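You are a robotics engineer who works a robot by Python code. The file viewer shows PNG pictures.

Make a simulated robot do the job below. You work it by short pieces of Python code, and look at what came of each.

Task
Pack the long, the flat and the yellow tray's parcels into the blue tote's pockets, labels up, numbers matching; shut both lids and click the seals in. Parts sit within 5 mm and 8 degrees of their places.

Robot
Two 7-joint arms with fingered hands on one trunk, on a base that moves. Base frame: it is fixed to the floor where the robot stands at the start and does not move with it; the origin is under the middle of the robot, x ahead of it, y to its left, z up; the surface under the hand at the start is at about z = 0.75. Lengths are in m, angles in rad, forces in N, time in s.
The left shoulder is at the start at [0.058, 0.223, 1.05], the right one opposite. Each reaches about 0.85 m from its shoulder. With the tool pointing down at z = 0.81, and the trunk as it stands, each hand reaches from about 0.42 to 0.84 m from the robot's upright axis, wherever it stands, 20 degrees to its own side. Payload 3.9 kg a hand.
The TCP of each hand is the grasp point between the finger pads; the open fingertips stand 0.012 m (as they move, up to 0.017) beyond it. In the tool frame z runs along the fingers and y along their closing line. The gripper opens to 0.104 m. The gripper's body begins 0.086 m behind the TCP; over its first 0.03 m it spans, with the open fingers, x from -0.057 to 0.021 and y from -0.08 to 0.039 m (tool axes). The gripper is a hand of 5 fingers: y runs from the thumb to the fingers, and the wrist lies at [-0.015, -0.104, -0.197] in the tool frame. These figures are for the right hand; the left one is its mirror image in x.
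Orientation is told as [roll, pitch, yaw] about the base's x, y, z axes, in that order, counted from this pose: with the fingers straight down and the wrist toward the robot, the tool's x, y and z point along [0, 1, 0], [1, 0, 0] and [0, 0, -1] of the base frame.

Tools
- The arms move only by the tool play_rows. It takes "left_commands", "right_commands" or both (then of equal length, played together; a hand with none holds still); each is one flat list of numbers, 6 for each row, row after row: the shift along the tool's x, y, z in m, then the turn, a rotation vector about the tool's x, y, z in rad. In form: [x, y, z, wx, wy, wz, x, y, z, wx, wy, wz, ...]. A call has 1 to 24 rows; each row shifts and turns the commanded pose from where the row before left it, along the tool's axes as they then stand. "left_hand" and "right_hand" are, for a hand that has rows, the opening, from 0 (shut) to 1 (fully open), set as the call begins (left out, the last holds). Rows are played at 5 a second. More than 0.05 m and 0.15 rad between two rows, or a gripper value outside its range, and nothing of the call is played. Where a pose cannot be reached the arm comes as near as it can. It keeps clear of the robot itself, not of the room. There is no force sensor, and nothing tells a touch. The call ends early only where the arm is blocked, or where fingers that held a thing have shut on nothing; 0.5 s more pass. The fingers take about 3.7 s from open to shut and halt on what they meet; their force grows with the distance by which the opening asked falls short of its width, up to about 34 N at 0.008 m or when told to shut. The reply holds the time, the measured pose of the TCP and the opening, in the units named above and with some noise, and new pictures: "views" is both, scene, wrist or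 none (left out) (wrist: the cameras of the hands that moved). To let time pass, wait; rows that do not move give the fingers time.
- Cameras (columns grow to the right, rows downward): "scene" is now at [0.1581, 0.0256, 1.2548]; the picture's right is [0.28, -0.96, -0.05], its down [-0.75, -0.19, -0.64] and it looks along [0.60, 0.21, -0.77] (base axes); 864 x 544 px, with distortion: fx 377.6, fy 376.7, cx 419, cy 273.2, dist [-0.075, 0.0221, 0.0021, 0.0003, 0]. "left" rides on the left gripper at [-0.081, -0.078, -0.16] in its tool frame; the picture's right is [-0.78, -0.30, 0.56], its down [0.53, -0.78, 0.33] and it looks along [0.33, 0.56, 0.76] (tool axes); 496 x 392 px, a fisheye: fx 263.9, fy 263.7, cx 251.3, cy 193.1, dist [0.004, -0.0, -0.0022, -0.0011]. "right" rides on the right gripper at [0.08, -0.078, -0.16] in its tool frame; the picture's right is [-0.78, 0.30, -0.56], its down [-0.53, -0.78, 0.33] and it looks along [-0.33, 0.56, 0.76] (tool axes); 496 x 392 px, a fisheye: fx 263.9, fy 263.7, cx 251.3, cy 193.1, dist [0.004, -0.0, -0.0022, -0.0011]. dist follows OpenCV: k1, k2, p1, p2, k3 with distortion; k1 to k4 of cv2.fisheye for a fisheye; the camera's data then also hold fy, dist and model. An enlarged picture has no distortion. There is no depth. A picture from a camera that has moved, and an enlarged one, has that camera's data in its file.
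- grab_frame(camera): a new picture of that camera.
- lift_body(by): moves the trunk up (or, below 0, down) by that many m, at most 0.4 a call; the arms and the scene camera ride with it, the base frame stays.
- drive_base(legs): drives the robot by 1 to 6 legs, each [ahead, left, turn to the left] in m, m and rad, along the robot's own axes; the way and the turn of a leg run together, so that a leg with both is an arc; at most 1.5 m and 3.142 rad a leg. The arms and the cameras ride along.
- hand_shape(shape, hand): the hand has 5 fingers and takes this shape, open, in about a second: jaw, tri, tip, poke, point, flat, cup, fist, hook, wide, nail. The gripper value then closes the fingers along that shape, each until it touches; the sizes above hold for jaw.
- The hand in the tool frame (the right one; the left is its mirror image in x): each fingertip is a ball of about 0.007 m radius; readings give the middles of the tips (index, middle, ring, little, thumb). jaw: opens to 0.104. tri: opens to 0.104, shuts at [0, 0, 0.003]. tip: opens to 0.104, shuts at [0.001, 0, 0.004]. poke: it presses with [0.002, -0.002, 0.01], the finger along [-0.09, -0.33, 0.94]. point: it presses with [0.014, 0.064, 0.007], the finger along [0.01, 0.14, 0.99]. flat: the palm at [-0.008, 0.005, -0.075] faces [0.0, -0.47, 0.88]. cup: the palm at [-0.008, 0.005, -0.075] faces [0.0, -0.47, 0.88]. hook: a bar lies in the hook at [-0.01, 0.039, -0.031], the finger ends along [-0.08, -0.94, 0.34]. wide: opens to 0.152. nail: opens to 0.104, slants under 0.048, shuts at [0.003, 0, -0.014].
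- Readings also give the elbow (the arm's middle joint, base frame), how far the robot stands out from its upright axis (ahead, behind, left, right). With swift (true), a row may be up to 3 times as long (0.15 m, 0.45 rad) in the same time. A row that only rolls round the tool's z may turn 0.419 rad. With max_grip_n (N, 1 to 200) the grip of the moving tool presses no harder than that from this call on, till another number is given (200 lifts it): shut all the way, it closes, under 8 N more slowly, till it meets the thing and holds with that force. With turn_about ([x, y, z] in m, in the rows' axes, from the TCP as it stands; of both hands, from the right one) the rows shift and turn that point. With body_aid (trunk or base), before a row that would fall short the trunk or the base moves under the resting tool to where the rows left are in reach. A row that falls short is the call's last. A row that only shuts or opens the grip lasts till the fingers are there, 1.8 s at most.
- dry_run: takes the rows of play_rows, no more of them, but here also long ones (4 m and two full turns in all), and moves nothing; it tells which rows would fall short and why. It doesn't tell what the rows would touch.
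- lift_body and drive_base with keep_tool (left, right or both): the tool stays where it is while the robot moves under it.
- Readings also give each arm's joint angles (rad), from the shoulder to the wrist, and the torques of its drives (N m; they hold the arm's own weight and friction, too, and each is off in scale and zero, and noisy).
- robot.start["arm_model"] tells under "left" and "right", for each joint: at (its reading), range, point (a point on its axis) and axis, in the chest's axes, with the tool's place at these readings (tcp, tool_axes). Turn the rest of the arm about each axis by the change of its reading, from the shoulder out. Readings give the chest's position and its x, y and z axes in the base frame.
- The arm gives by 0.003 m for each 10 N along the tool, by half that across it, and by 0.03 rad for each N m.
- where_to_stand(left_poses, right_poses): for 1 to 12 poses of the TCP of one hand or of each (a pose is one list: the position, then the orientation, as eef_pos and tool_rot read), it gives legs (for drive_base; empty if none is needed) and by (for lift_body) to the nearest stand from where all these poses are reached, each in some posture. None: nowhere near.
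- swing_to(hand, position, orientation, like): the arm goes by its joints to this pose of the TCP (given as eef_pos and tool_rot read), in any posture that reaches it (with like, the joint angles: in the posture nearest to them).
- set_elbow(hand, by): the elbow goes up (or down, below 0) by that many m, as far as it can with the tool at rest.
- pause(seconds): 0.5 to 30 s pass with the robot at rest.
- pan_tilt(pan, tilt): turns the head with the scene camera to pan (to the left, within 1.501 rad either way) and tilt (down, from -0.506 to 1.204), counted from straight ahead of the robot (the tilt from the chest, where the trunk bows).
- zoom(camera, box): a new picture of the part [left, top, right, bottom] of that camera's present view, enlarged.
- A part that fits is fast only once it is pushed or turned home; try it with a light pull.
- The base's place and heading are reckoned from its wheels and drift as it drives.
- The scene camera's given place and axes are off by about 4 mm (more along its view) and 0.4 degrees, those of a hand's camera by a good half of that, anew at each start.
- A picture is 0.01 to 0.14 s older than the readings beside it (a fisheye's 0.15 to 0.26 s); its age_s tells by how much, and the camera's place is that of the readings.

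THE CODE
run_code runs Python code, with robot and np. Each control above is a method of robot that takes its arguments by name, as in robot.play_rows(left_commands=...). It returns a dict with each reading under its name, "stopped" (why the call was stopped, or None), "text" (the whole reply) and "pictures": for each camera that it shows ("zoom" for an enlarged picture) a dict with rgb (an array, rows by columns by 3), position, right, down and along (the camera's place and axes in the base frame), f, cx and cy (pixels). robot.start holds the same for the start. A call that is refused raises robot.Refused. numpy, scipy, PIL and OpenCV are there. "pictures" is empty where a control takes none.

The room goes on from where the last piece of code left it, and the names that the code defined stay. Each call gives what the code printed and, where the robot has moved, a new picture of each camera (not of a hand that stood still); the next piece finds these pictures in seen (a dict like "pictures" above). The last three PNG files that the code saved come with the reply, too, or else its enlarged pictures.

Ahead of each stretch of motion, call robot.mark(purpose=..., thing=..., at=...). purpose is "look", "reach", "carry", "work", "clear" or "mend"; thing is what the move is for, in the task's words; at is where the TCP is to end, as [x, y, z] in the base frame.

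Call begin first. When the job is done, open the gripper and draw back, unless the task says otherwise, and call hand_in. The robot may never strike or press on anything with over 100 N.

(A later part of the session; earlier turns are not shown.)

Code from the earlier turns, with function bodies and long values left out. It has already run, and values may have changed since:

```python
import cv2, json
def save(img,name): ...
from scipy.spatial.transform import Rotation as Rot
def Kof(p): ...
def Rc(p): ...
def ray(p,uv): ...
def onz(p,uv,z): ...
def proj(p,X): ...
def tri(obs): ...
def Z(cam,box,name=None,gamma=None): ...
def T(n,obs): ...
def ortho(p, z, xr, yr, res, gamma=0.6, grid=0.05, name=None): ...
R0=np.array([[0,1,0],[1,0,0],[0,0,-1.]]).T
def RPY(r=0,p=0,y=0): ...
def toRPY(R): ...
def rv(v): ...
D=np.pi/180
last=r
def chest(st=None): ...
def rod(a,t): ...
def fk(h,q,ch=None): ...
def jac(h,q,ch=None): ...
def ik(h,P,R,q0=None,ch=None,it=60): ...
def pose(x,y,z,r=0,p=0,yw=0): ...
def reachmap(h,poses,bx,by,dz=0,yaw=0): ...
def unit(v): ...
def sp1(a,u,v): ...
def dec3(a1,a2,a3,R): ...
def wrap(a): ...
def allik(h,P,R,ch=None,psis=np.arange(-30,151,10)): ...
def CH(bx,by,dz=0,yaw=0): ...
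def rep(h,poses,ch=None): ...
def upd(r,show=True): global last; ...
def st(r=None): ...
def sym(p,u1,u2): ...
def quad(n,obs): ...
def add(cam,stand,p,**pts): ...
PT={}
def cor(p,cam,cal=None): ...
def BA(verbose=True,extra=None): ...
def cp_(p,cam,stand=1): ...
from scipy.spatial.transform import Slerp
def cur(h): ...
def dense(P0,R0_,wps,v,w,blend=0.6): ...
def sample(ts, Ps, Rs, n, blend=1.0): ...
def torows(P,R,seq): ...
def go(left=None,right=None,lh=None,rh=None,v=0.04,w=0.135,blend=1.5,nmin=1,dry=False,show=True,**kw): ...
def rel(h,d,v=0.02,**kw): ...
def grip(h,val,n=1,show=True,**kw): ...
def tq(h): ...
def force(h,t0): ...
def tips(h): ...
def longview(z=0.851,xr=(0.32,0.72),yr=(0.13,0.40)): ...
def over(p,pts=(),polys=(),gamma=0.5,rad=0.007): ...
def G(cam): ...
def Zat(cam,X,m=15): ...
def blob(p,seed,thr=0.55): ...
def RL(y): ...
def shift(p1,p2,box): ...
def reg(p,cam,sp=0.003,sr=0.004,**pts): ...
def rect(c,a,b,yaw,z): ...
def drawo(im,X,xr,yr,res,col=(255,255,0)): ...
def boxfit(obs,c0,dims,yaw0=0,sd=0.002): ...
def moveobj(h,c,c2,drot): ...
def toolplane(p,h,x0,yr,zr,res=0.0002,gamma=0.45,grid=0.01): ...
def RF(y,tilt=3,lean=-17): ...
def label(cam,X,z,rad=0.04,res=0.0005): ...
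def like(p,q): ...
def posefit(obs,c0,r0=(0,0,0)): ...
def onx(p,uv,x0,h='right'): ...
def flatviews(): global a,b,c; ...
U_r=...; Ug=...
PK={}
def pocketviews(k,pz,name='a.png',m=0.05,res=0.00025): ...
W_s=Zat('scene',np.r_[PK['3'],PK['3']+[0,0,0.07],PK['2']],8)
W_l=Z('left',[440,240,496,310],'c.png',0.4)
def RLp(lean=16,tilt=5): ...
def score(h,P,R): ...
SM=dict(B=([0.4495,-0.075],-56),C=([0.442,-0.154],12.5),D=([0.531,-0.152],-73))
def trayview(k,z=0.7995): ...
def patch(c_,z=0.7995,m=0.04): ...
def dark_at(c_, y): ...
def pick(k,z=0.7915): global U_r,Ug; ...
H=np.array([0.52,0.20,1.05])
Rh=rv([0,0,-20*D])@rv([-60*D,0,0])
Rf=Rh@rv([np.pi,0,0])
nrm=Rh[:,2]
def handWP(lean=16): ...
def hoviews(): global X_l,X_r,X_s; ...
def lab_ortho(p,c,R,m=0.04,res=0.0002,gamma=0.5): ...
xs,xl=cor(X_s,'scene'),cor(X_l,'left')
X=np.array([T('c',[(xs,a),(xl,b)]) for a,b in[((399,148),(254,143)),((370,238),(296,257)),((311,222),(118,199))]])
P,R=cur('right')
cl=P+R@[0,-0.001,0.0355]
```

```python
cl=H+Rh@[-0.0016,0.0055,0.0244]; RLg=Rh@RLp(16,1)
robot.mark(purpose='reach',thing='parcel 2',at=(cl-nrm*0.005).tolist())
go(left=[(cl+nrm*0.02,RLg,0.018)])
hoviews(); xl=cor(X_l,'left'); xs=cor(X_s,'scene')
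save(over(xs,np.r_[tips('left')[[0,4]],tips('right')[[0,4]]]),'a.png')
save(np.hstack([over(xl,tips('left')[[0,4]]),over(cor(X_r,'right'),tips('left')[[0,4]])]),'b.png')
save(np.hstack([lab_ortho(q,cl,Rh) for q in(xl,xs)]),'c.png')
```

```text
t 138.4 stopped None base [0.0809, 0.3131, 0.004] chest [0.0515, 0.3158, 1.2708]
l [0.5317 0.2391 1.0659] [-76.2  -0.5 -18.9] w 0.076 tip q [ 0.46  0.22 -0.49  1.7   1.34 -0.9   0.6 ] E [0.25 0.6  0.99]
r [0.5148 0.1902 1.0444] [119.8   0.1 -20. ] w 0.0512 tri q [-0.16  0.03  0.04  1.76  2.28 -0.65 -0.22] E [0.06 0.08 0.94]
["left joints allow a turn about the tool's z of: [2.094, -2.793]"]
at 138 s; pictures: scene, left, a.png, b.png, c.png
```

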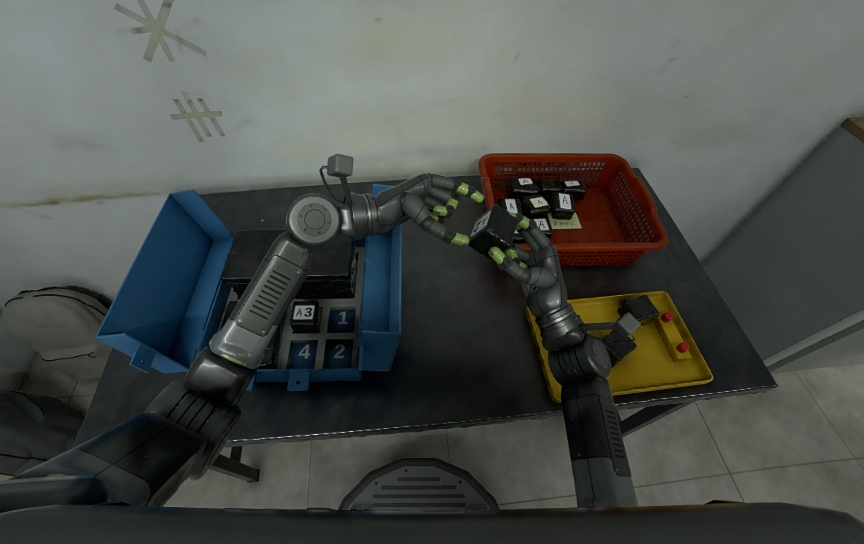

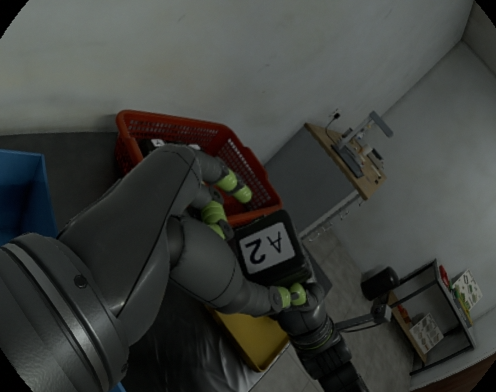

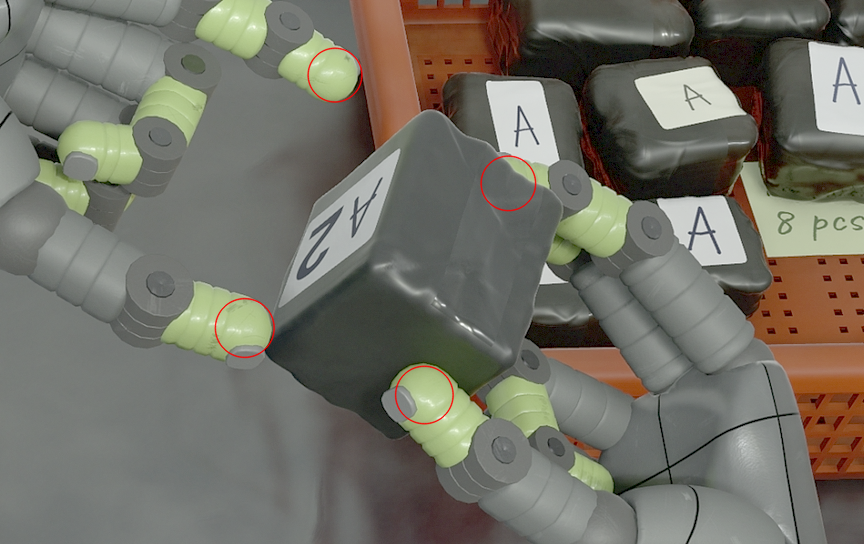

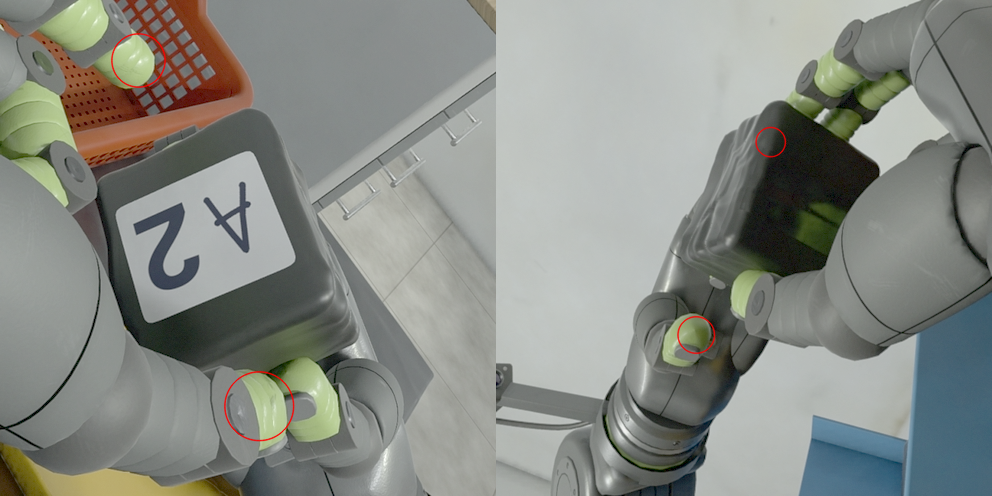

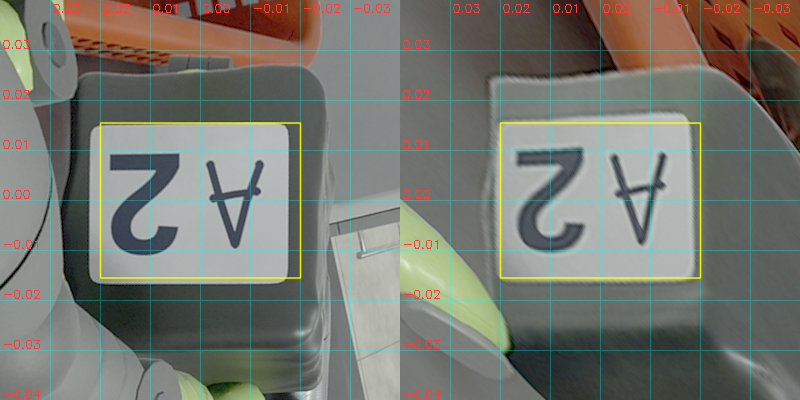

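```python
cl=cl+Rh@[-0.0005,0.001,0]
def take(cl,RLg,depth=0.0055):
    go(left=[(cl-nrm*depth,RLg,0.01)],show=False)
    grip('left',0.35,n=2,max_grip_n=12)
    if 0.046<last['left_gripper_width']<0.058:
        grip('right',0.68,show=False); print(last['left_gripper_width'],last['right_gripper_width'])
    hoviews(); save(np.hstack([lab_ortho(q,cl,Rh) for q in(cor(X_l,'left'),cor(X_s,'scene'))]),'c.png')
take(cl,RLg)
```

```text
t 141.4 stopped None base [0.0809, 0.3131, 0.004] chest [0.0514, 0.3158, 1.2705]
l [0.5246 0.2189 1.0552] [-76.1  -0.4 -19.2] w 0.0516 tip q [ 0.47  0.22 -0.56  1.68  1.32 -0.83  0.61] E [0.25 0.6  0.99]
r [0.5147 0.1902 1.0446] [119.8  -0.1 -20. ] w 0.0511 tri q [-0.16  0.03  0.04  1.76  2.28 -0.64 -0.22] E [0.06 0.08 0.94]
["left joints allow a turn about the tool's z of: [2.094, -2.793]"]
[[ 0.0002  0.0327  0.0038]
 [ 0.0091 -0.004  -0.056 ]
 [ 0.0251 -0.0071 -0.0627]
 [ 0.0359 -0.0062 -0.0687]
 [ 0.0006 -0.036   0.0031]]
0.0516 0.0729
at 143 s; pictures: scene, right, left, a.png, b.png, c.png
```

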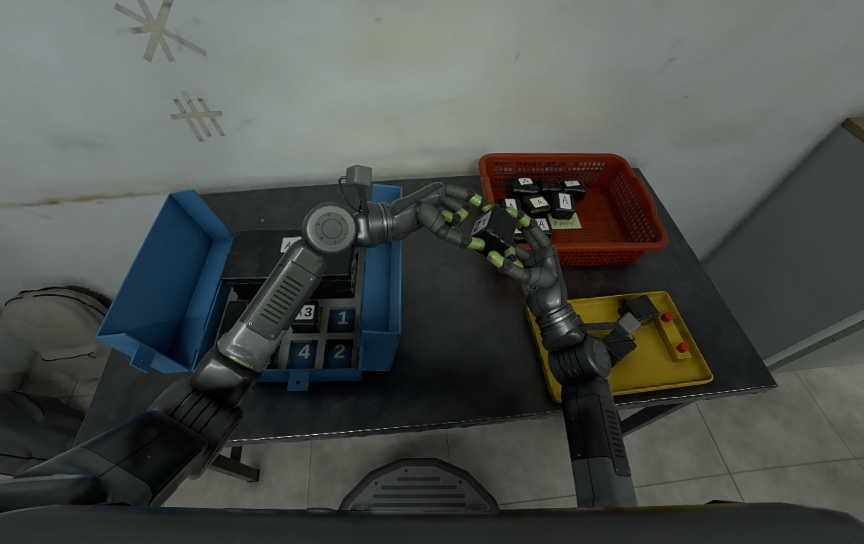

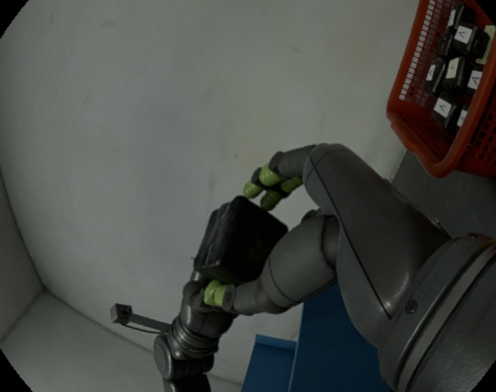

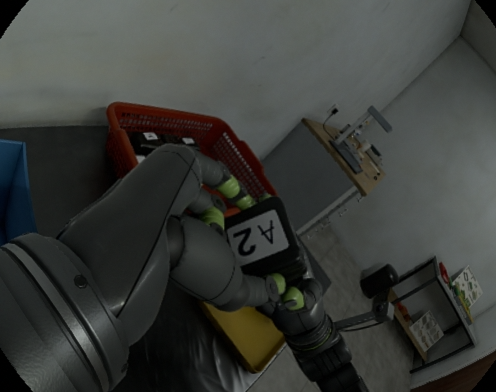

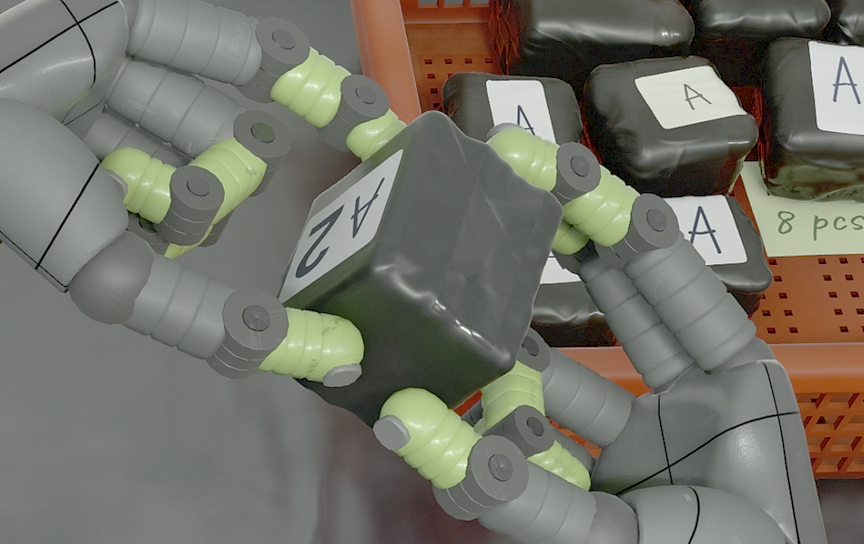

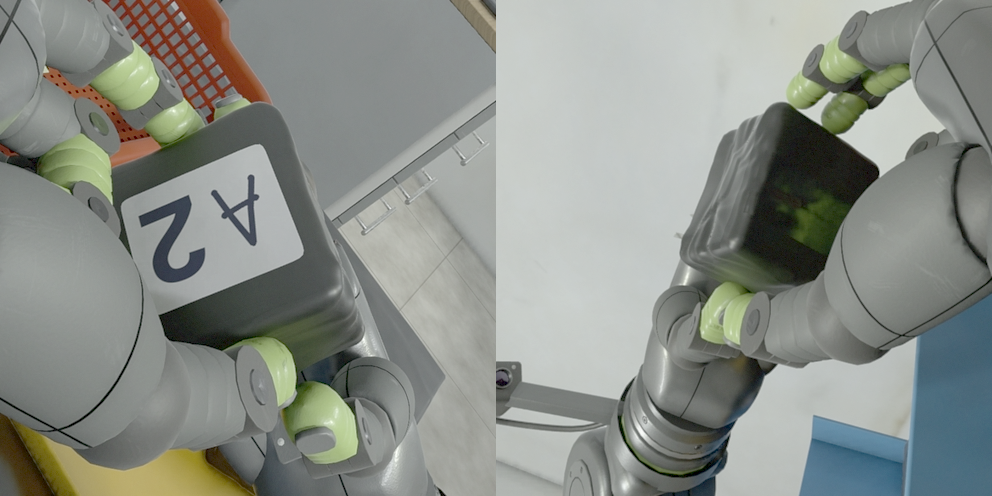

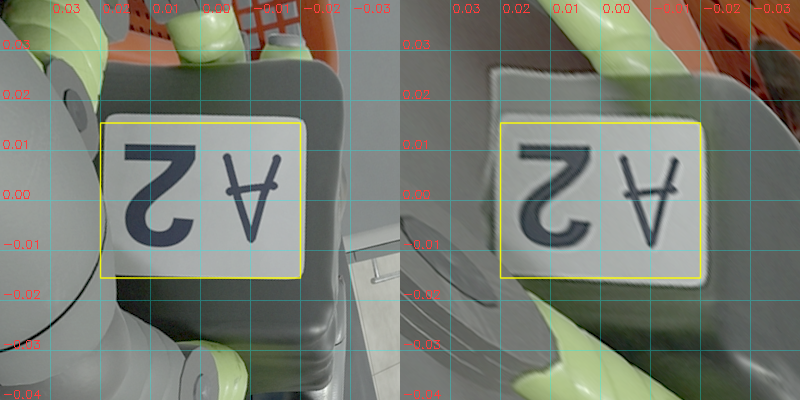

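```python
def placepose(k,cl,Rlab):
    P,R=cur('left'); ct=R.T@(cl-P); Rpl=rv([0,0,1.0*D])@Rlab.T@R; c_=PK[k].mean(0)
    return np.array([c_[0],c_[1],0.8015])-Rpl@ct,Rpl
def carryWP(Ppl,Rpl,nxt):
    P,R=cur('left'); mid=Slerp([0,1],Rot.from_matrix([R,Rpl]))
    L=[(P+nrm*0.04,R,0.02),([0.53,0.40,1.07],mid(0.6).as_matrix()),([Ppl[0]+0.03 if Ppl[0]<0.48 else Ppl[0]-0.01,Ppl[1]+0.025,1.0],Rpl),(Ppl+[0.006 if Ppl[0]<0.48 else -0.006,0.006,0.08],Rpl),(Ppl+[0,0,0.022],Rpl,0.015)]
    P,R=cur('right'); c_,Rg=nxt; mid=Slerp([0,1],Rot.from_matrix([R,Rg]))
    Rr=[(P-nrm*0.03,R,0.02),([0.49,0.02,0.96],mid(0.55).as_matrix()),(np.array(c_)+[0,0,0.05],Rg),(c_,Rg,0.02)]
    return dict(left=L,right=Rr)
Ppl,Rpl=placepose('2',cl+Rh@[0.0005,-0.001,0],Rh@rv([0,0,-1*D])); print(Ppl,toRPY(Rpl)/D)
Y_l0=Z('left',[190,160,350,320])
wp=carryWP(Ppl,Rpl,([*SM['B'][0],0.82],RPY(0,0,SM['B'][1]*D)))
r=go(**wp,dry=True)
def placeviews(k):
    global W_l,W_s
    W_l=Z('left',[190,150,400,370],'b.png',0.4); W_s=Zat('scene',np.r_[PK['3']+[0,0,0.05],PK['4'],PK['2'],PK['1']+[0,0,0.06],[PT['h2']]],6); save(over(W_s,gamma=0.4),'c.png')
if 'every row' in r['text']:
    robot.mark(purpose='carry',thing='parcel 2',at=Ppl.tolist())
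    go(**wp,blend=2); placeviews('2'); print(shift(Y_l0,Z('left',[190,160,350,320]),(150,170,290,300)))
```

```text
[0.4452 0.4758 0.7964] [-16.1451  -0.7916   2.1262]
DRY 22 every row is in reach
left fingertips at the last pose, as now bent (base frame): [[0.478, 0.477, 0.816], [0.441, 0.501, 0.873], [0.438, 0.518, 0.874], [0.437, 0.531, 0.877], [0.41, 0.474, 0.816]]
right fingertips at the last pose, as now bent (base frame): [[0.482, -0.106, 0.813], [0.466, -0.115, 0.813], [0.425, -0.083, 0.875], [0.415, -0.09, 0.88], [0.426, -0.039, 0.814]]
t 148.3 stopped None base [0.0809, 0.3131, 0.004] chest [0.0498, 0.3152, 1.2695]
l [0.4444 0.4764 0.8199] [-15.9  -0.6   2.3] w 0.0515 tip q [ 0.06  0.76 -0.7   2.05  0.2  -0.96  1.09] E [0.12 0.76 1.03]
r [ 0.4513 -0.0755  0.8169] [  0.1  -0.1 -56.2] w 0.0729 tri q [-0.04  0.69 -0.27  1.92  0.   -1.52  1.4 ] E [ 0.1  -0.11  1.01]
["left joints allow a turn about the tool's z of: [0.698, -1.571]", "right joints allow a turn about the tool's z of: [3.142, -1.222]"]
[-1.56  2.04]
at 148 s; pictures: scene, right, left, b.png, c.png
```

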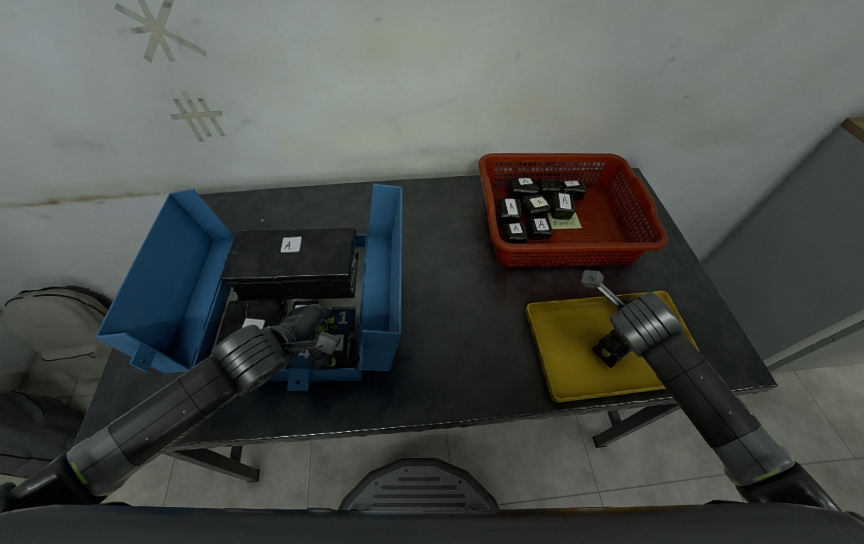

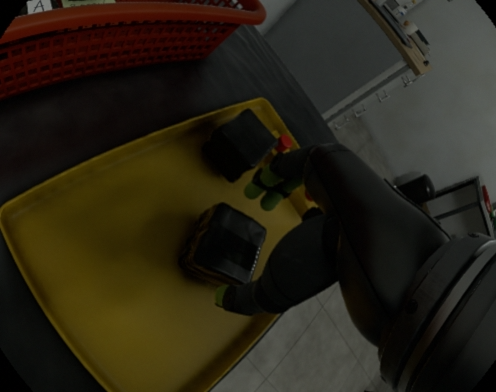

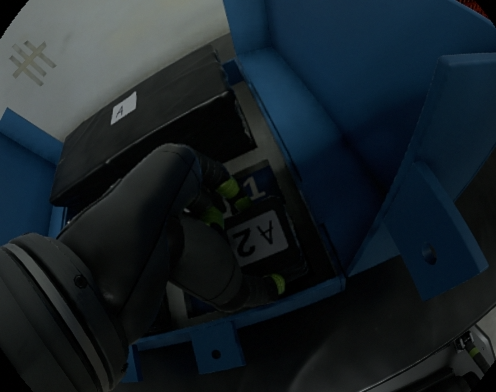

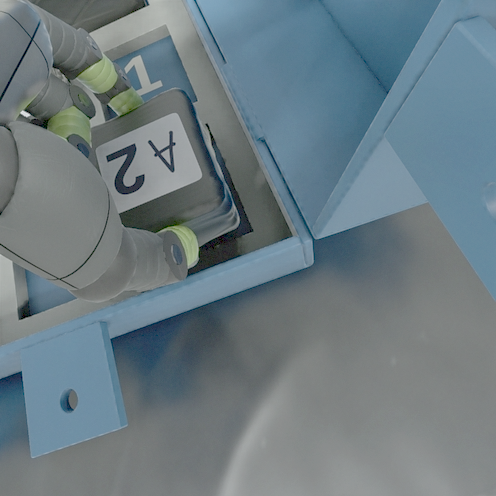

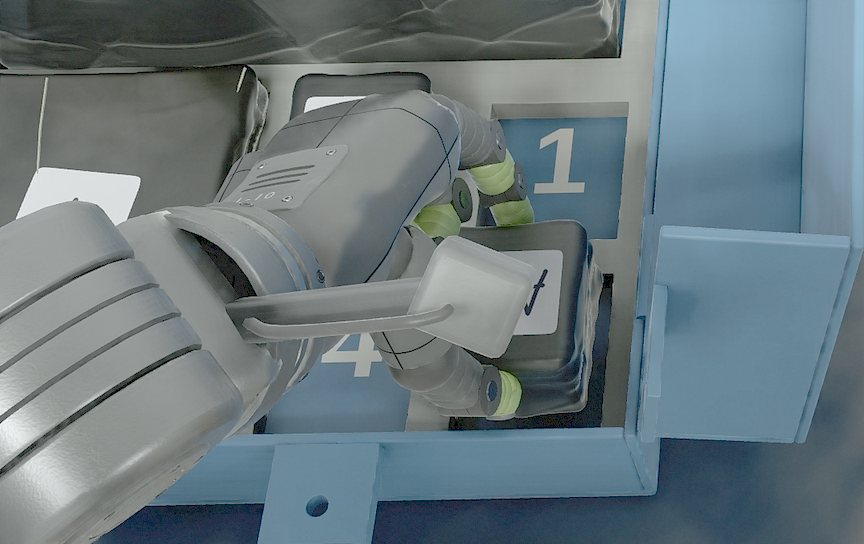

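```python
wl=reg(W_l,'left',h2=(69,400),p2nr=(253,230),p2fr=(207,123),p1nr=(198,102),p1fr=(166,24),p4nl=(19,319))
ws=reg(W_s,'scene',h2=(317,506),p1fl=(492,104),p1fr=(629,102),p1nr=(617,239),p2fr=(613,273),Lnr=(620,58))
T('lab fr',[(wl,(177,111)),(ws,(563,249))]);T('lab nr',[(wl,(203,178)),(ws,(556,334))]);T('bot nr',[(wl,(240,226)),(ws,(586,410))])
print(PK['2'].mean(0))
pocketviews('2',[(wl,0.782),(wl,0.825),(ws,0.782),(ws,0.825)],res=0.0003)
```

```text
reg left pre [2.3 4. ] rms 0.69
reg scene pre [1.2 1.4] rms 0.82
lab fr [0.4598 0.4568 0.8239] [0.0002 0.0002]
lab nr [0.4286 0.4564 0.821 ] [0. 0.]
bot nr [0.4168 0.4515 0.7796] [0.0005 0.0005]
[0.4458 0.4761 0.7665]
at 148 s; pictures: a.png
```

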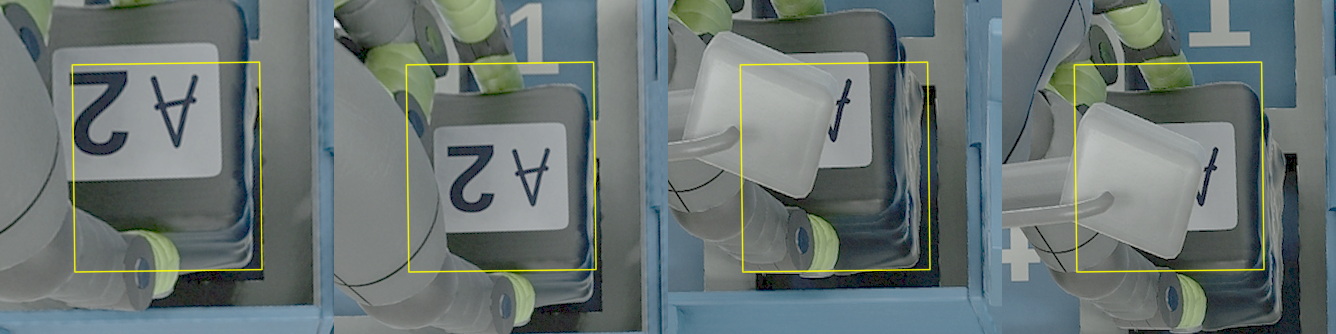

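```python
def setdown(k,dx,dy,dz):
    P,R=cur('left'); t0=tq('left')
    go(left=[(P+[dx,dy,-0.006],R,0.007),(P+[dx,dy,-dz],R,0.005)],blend=1); print(force('left',t0),'short',cur('left')[0]-P-[dx,dy,-dz])
    placeviews(k)
setdown('2',0.0022,-0.0003,0.022)
```

```text
t 149.8 stopped None base [0.081, 0.3131, 0.004] chest [0.0499, 0.315, 1.27]
l [0.4488 0.4759 0.7987] [-15.9  -0.5   2.3] w 0.0509 tip q [ 0.07  0.74 -0.72  1.98  0.18 -0.9   1.09] E [0.12 0.75 1.02]
r [ 0.4515 -0.0758  0.817 ] [  0.2  -0.1 -56.2] w 0.0729 tri q [-0.04  0.69 -0.27  1.92  0.   -1.52  1.4 ] E [ 0.1  -0.11  1.01]
["left joints allow a turn about the tool's z of: [0.698, -1.571]"]
[ 0.  -2.5 -6.1] short [ 0.0022 -0.0002  0.0008]
at 150 s; pictures: scene, left, b.png, c.png
```

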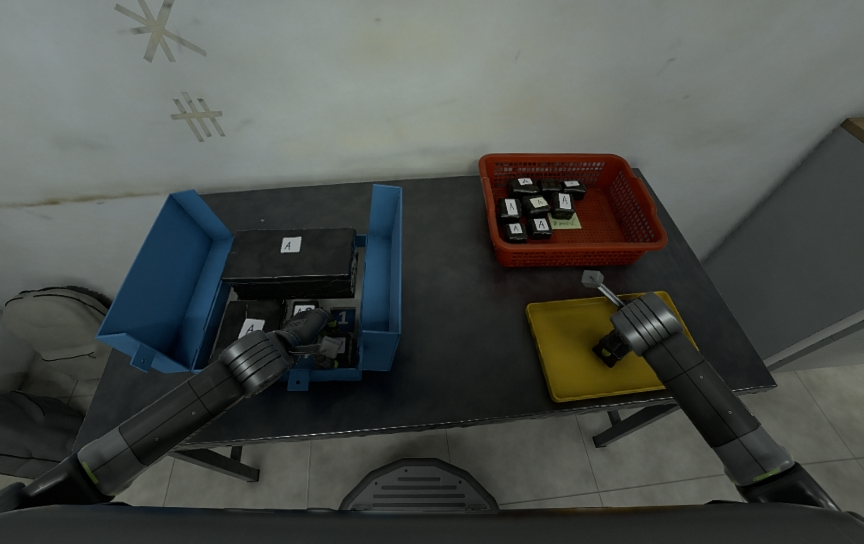

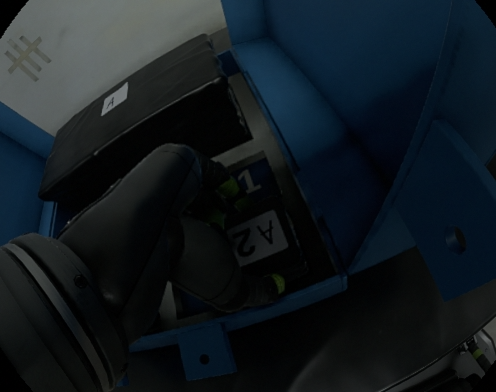

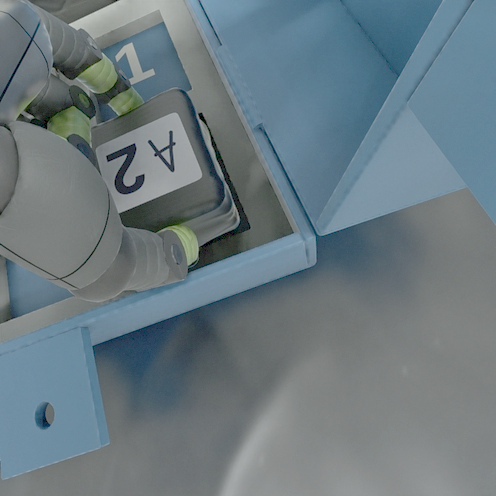

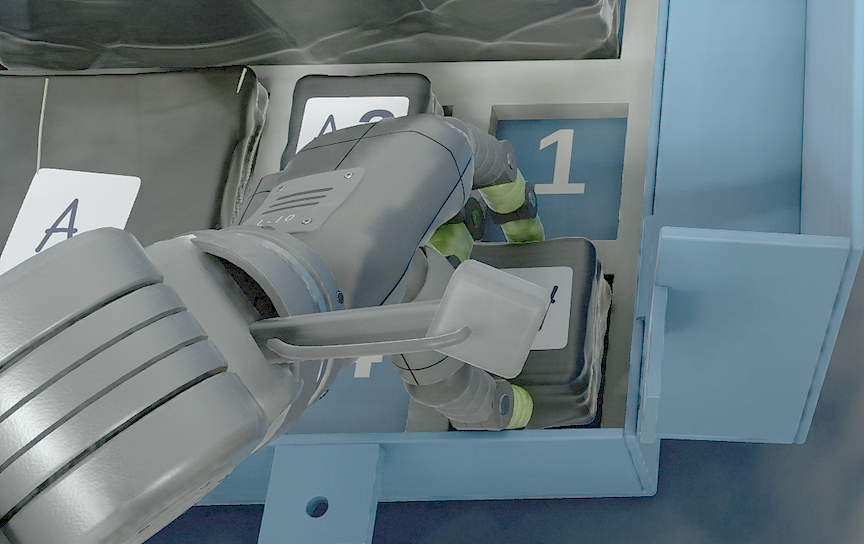

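```python
wl=reg(W_l,'left',h2=(44,415),p2nr=(250,228),p2fr=(201,112),p1nr=(192,90),p1fr=(160,9),p4nl=(-1,322))
ws=reg(W_s,'scene',h2=(317,507),p1fl=(492,105),p1fr=(629,103),p1nr=(617,240),p2fr=(613,274),Lnr=(620,59))
a=T('lab fr',[(wl,(176,111)),(ws,(573,266))]);b=T('lab nr',[(wl,(203,178)),(ws,(566,349))]); print((a+b)/2+[0,0.02,0]-PK['2'].mean(0))
def letgo(k,dx=0.0):
    robot.mark(purpose='clear',thing='parcel '+k,at=(cur('left')[0]+[0,0,0.05]).tolist())
    grip('left',0.57,show=False); print(last['left_gripper_width'])
    P,R=cur('left'); go(left=[(P+[0,0,0.02],R,0.01),(P+[dx,0.005,0.06],R,0.025)],show=False)
if (a[2]+b[2])/2<0.806: letgo('2',0.003)
a=Z('scene',[270,280,370,385],'a.png',0.45)
trayview('B');
```

```text
reg left pre [2.4 1.5] rms 0.81
reg scene pre [0.9 1.5] rms 0.81
lab fr [0.4648 0.4576 0.8008] [0. 0.]
lab nr [0.4314 0.4563 0.8023] [0.0001 0.0001]
[0.0023 0.0008 0.0351]
0.0576
at 154 s; pictures: scene, left, a.png, b.png, c.png
```

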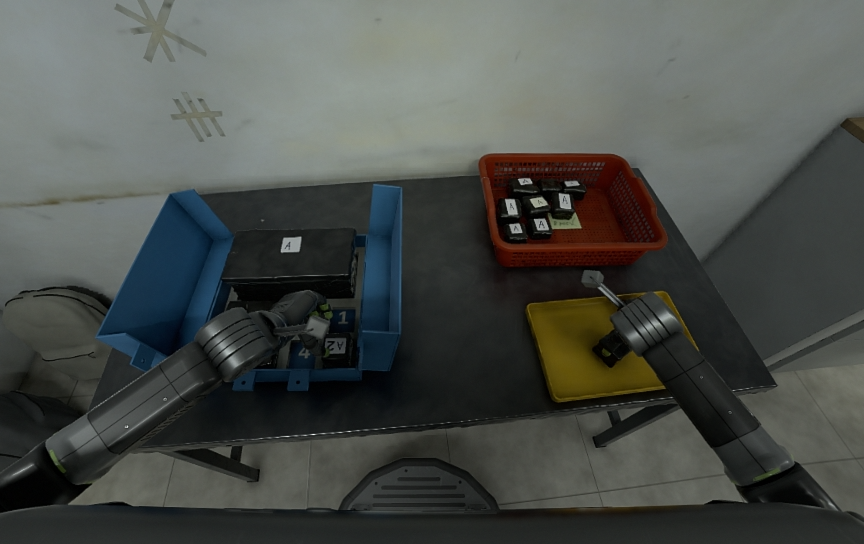

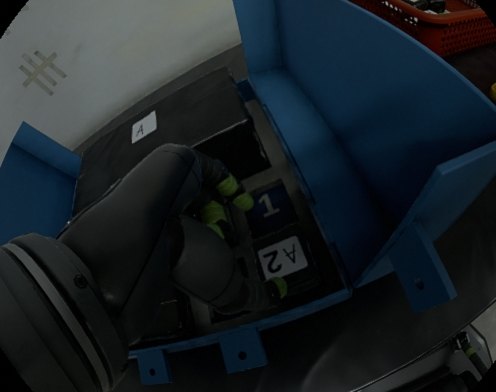

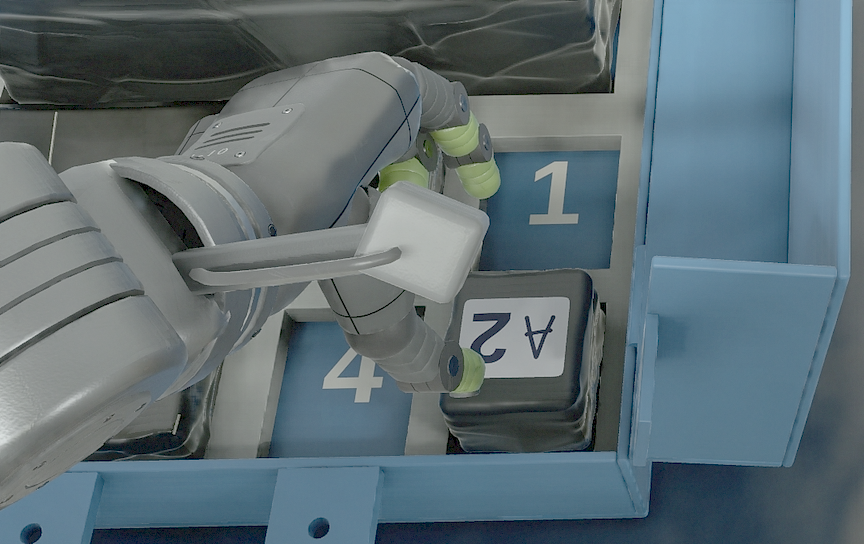

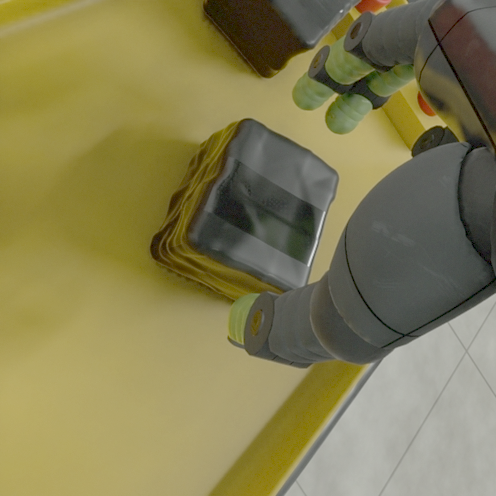

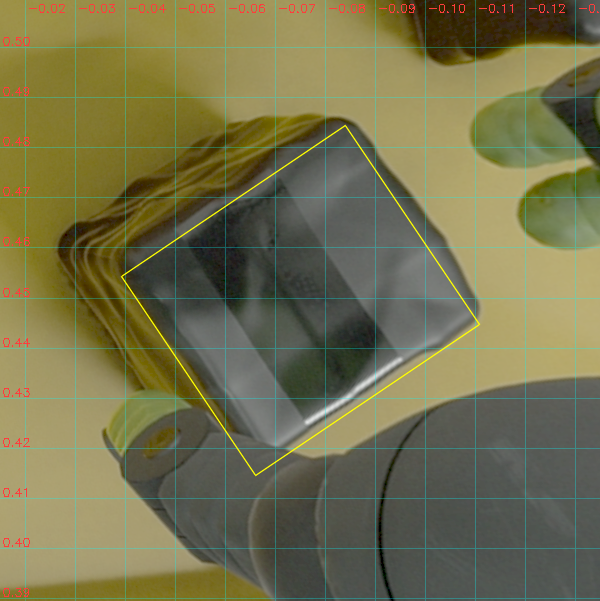

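```python
SM['B']=([0.4522,-0.075],-56)
def handWP(lean=16):
    P,R=cur('right'); Rr=Rf@R0; Pr=H-nrm*0.0135; mid=Slerp([0,1],Rot.from_matrix([R,Rr]))
    Pl,Rl=cur('left'); Rw=Rh@RLp(lean,3); ml=Slerp([0,1],Rot.from_matrix([Rl,Rw]))
    return dict(right=[(P+[0,0,0.06],R,0.02),([0.49,-0.01,0.97],mid(0.45).as_matrix()),(Pr,Rr)],
      left=[([0.49,0.51,1.0],Rl),([0.53,0.41,1.07],ml(0.4).as_matrix()),(H+Rh@[-0.002,0.006,0.06],Rw)])
robot.mark(purpose='reach',thing="yellow tray's parcel",at=[*SM['B'][0],0.7915])
if pick('B'):
    r=go(**handWP(),dry=True)
    if 'every row' in r['text']:
        robot.mark(purpose='carry',thing="yellow tray's parcel",at=(H-nrm*0.0135).tolist())
        go(**handWP(),lh=0.72,blend=2); hoviews()
        cl=H+Rh@[-0.002,0.0065,0.0244]; save(np.hstack([lab_ortho(q,cl,Rh) for q in(cor(X_l,'left'),cor(X_s,'scene'))]),'c.png')
```

```text
1.0 [0.4525, -0.0751, 0.7923]
t 156.1 stopped None base [0.0809, 0.3131, 0.004] chest [0.0511, 0.3169, 1.2702]
l [0.4505 0.481  0.8555] [-15.9  -0.6   2.3] w 0.0597 tip q [ 0.11  0.8  -0.68  2.14  0.28 -1.05  1.09] E [0.13 0.77 1.04]
r [ 0.4522 -0.0753  0.7919] [  0.2   0.1 -55.6] w 0.0523 tri q [-0.05  0.66 -0.3   1.85 -0.03 -1.44  1.41] E [ 0.1  -0.11  1.01]
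["right joints allow a turn about the tool's z of: [2.967, -1.222]"]
[[ 0.0076  0.0325  0.004 ]
 [-0.0088  0.0315  0.0033]
 [-0.026  -0.0073 -0.0621]
 [-0.0354 -0.0073 -0.0665]
 [ 0.0005 -0.0349  0.0026]]
DRY 21 every row is in reach
left fingertips at the last pose, as now bent (base frame): [[0.57, 0.239, 1.076], [0.546, 0.301, 1.08], [0.547, 0.313, 1.066], [0.549, 0.321, 1.057], [0.499, 0.261, 1.076]]
right fingertips at the last pose, as now bent (base frame): [[0.547, 0.178, 1.052], [0.549, 0.186, 1.037], [0.495, 0.153, 0.99], [0.495, 0.155, 0.978], [0.484, 0.204, 1.044]]
t 161.4 stopped None base [0.0809, 0.3131, 0.004] chest [0.0523, 0.3155, 1.27]
l [0.5367 0.253  1.0758] [-76.   -1.3 -17.2] w 0.0715 tip q [ 0.49  0.29 -0.52  1.74  1.36 -0.84  0.65] E [0.26 0.63 1.  ]
r [0.517  0.1879 1.0427] [119.9   0.3 -20.3] w 0.0515 tri q [-0.16  0.02  0.05  1.76  2.26 -0.65 -0.2 ] E [0.06 0.09 0.94]
["left joints allow a turn about the tool's z of: [2.094, -2.967]", "right joints allow a turn about the tool's z of: [3.491, -0.175]"]
at 161 s; pictures: scene, right, left, a.png, b.png, c.png
```

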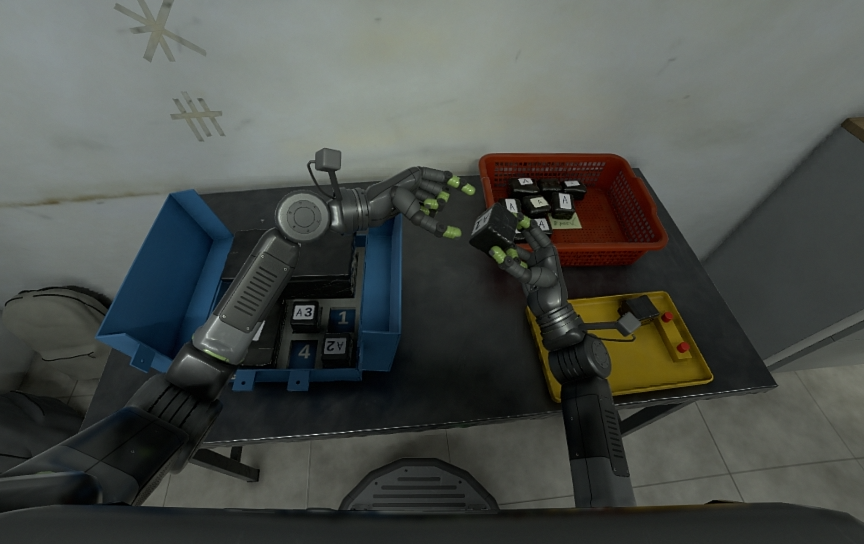

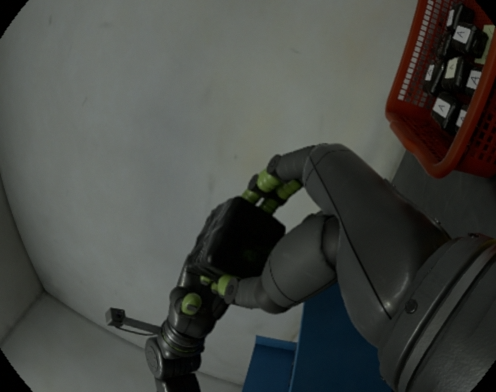

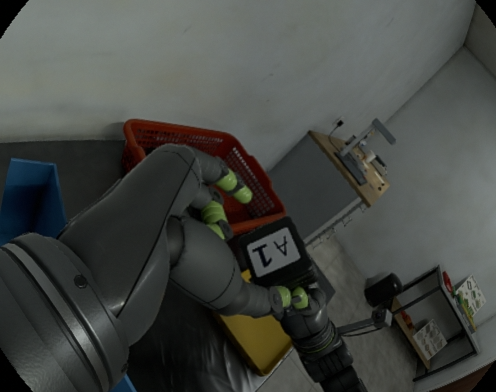

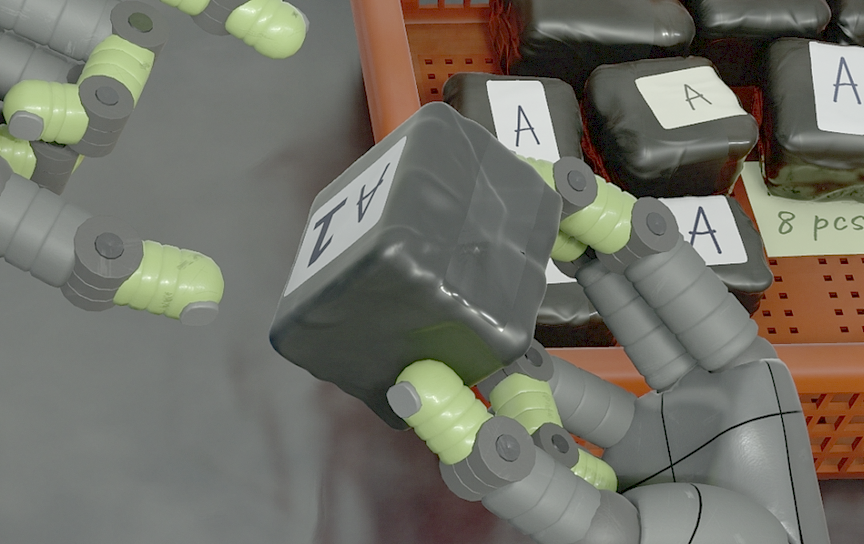

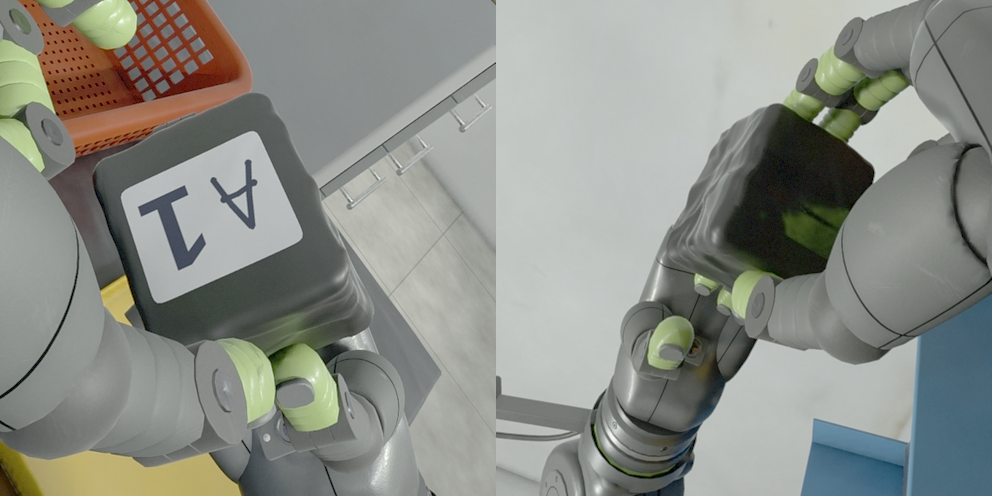

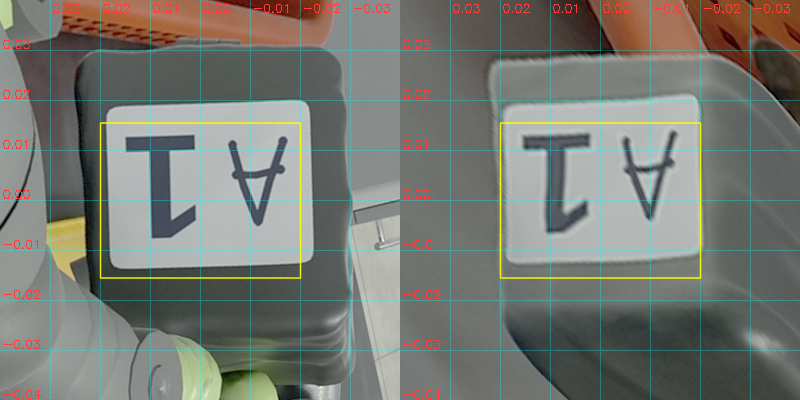

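```python
cl=cl+Rh@[0.003,-0.002,-0.0005]; Rlab=Rh@rv([0,0,1.5*D]); RLg=Rlab@RLp(16,5.5)
robot.mark(purpose='reach',thing='parcel 1',at=(cl-nrm*0.005).tolist())
take(cl+Rh@[0.001,0,0],RLg,0.0058)
```

```text
t 164.5 stopped None base [0.0809, 0.3131, 0.004] chest [0.0522, 0.3152, 1.27]
l [0.5262 0.2153 1.0557] [-76.    0.3 -13.8] w 0.0514 tip q [ 0.44  0.22 -0.58  1.75  1.16 -0.77  0.78] E [0.24 0.6  0.98]
r [0.5172 0.1875 1.0428] [119.9   0.3 -20.3] w 0.0515 tri q [-0.16  0.02  0.05  1.76  2.26 -0.65 -0.2 ] E [0.06 0.09 0.94]
["left joints allow a turn about the tool's z of: [2.443, -2.967]"]
[[-0.0014  0.032   0.0043]
 [ 0.0092 -0.0029 -0.0546]
 [ 0.0246 -0.0066 -0.0622]
 [ 0.0356 -0.0068 -0.0678]
 [ 0.     -0.0345  0.003 ]]
0.0517 0.07
at 166 s; pictures: scene, right, left, a.png, b.png, c.png
```

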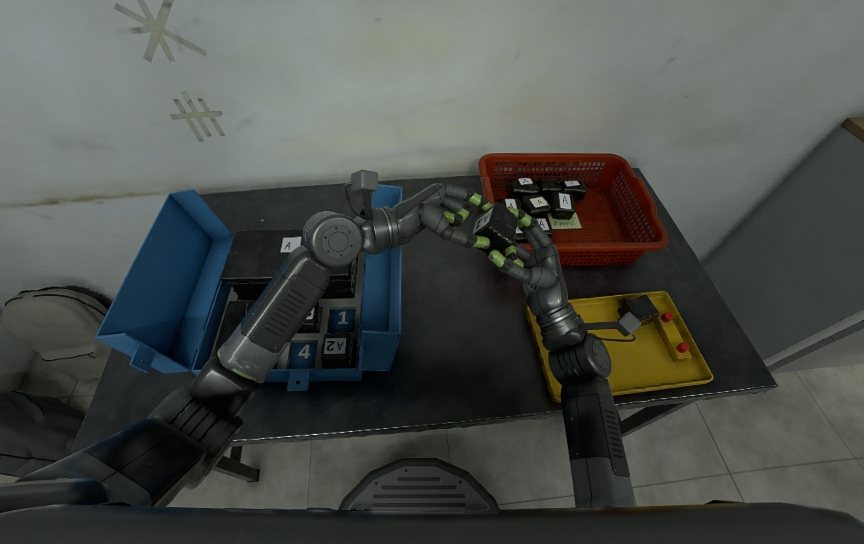

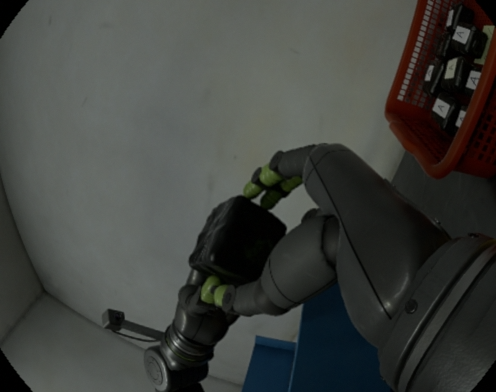

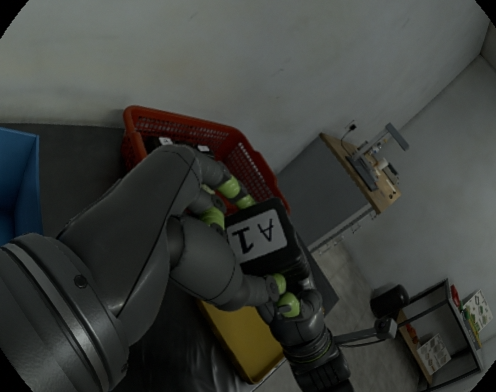

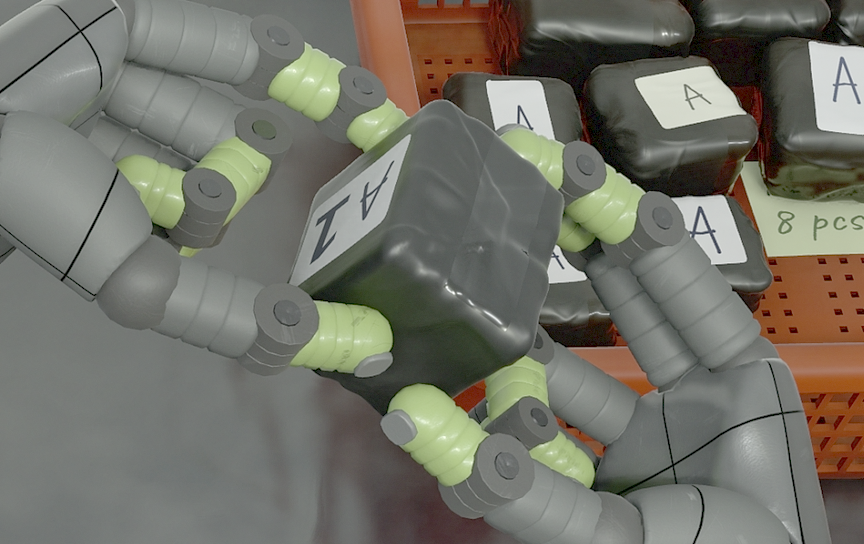

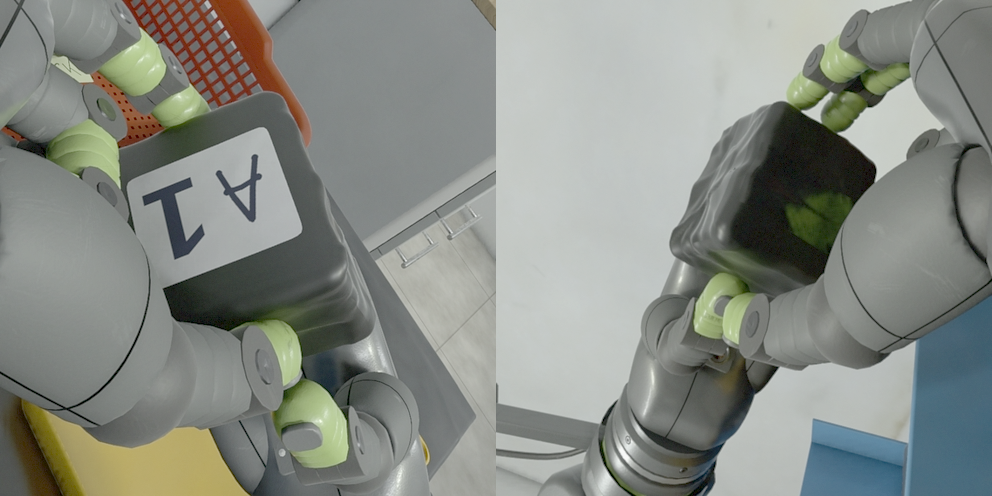

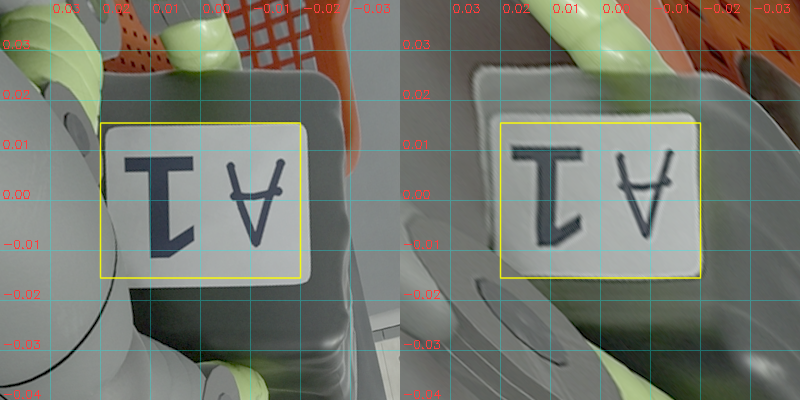

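```python
Ppl,Rpl=placepose('1',cl+Rh@[-0.001,-0.0015,-0.001],Rh@rv([0,0,1*D])); print(Ppl,toRPY(Rpl)/D)
Y_l0=Z('left',[190,160,350,320])
wp=carryWP(Ppl,Rpl,([*SM['D'][0],0.82],RPY(0,0,SM['D'][1]*D)))
r=go(**wp,dry=True)
if 'every row' in r['text']:
    robot.mark(purpose='carry',thing='parcel 1',at=Ppl.tolist())
    go(**wp,blend=2); placeviews('1'); print(shift(Y_l0,Z('left',[190,160,350,320]),(150,170,290,300)))
    pocketviews('1',[(cor(W_l,'left'),0.782),(cor(W_l,'left'),0.824),(cor(W_s,'scene'),0.782),(cor(W_s,'scene'),0.824)],res=0.0003)
```

```text
[0.5236 0.4781 0.7957] [-16.2706  -5.3354   3.4902]
DRY 22 every row is in reach
left fingertips at the last pose, as now bent (base frame): [[0.558, 0.479, 0.818], [0.516, 0.503, 0.871], [0.512, 0.52, 0.873], [0.51, 0.533, 0.875], [0.49, 0.476, 0.813]]
right fingertips at the last pose, as now bent (base frame): [[0.553, -0.188, 0.817], [0.536, -0.195, 0.817], [0.506, -0.152, 0.878], [0.495, -0.155, 0.885], [0.519, -0.109, 0.818]]
t 172.0 stopped None base [0.0809, 0.3131, 0.004] chest [0.0525, 0.315, 1.2699]
l [0.5235 0.4785 0.8183] [-16.2  -5.2   3.2] w 0.0513 tip q [ 0.21  0.66 -0.69  1.84  0.23 -0.87  1.  ] E [0.16 0.73 1.01]
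r [ 0.5322 -0.151   0.8214] [  0.3  -0.1 -72.9] w 0.07 tri q [ 0.28  0.6  -0.23  1.49 -0.01 -1.54  1.4 ] E [ 0.18 -0.09  1.01]
["left joints allow a turn about the tool's z of: [0.698, -1.92]", "right joints allow a turn about the tool's z of: [1.571, -2.793]"]
[-1.03  1.98]
at 172 s; pictures: scene, right, left, b.png, c.png, a.png
```

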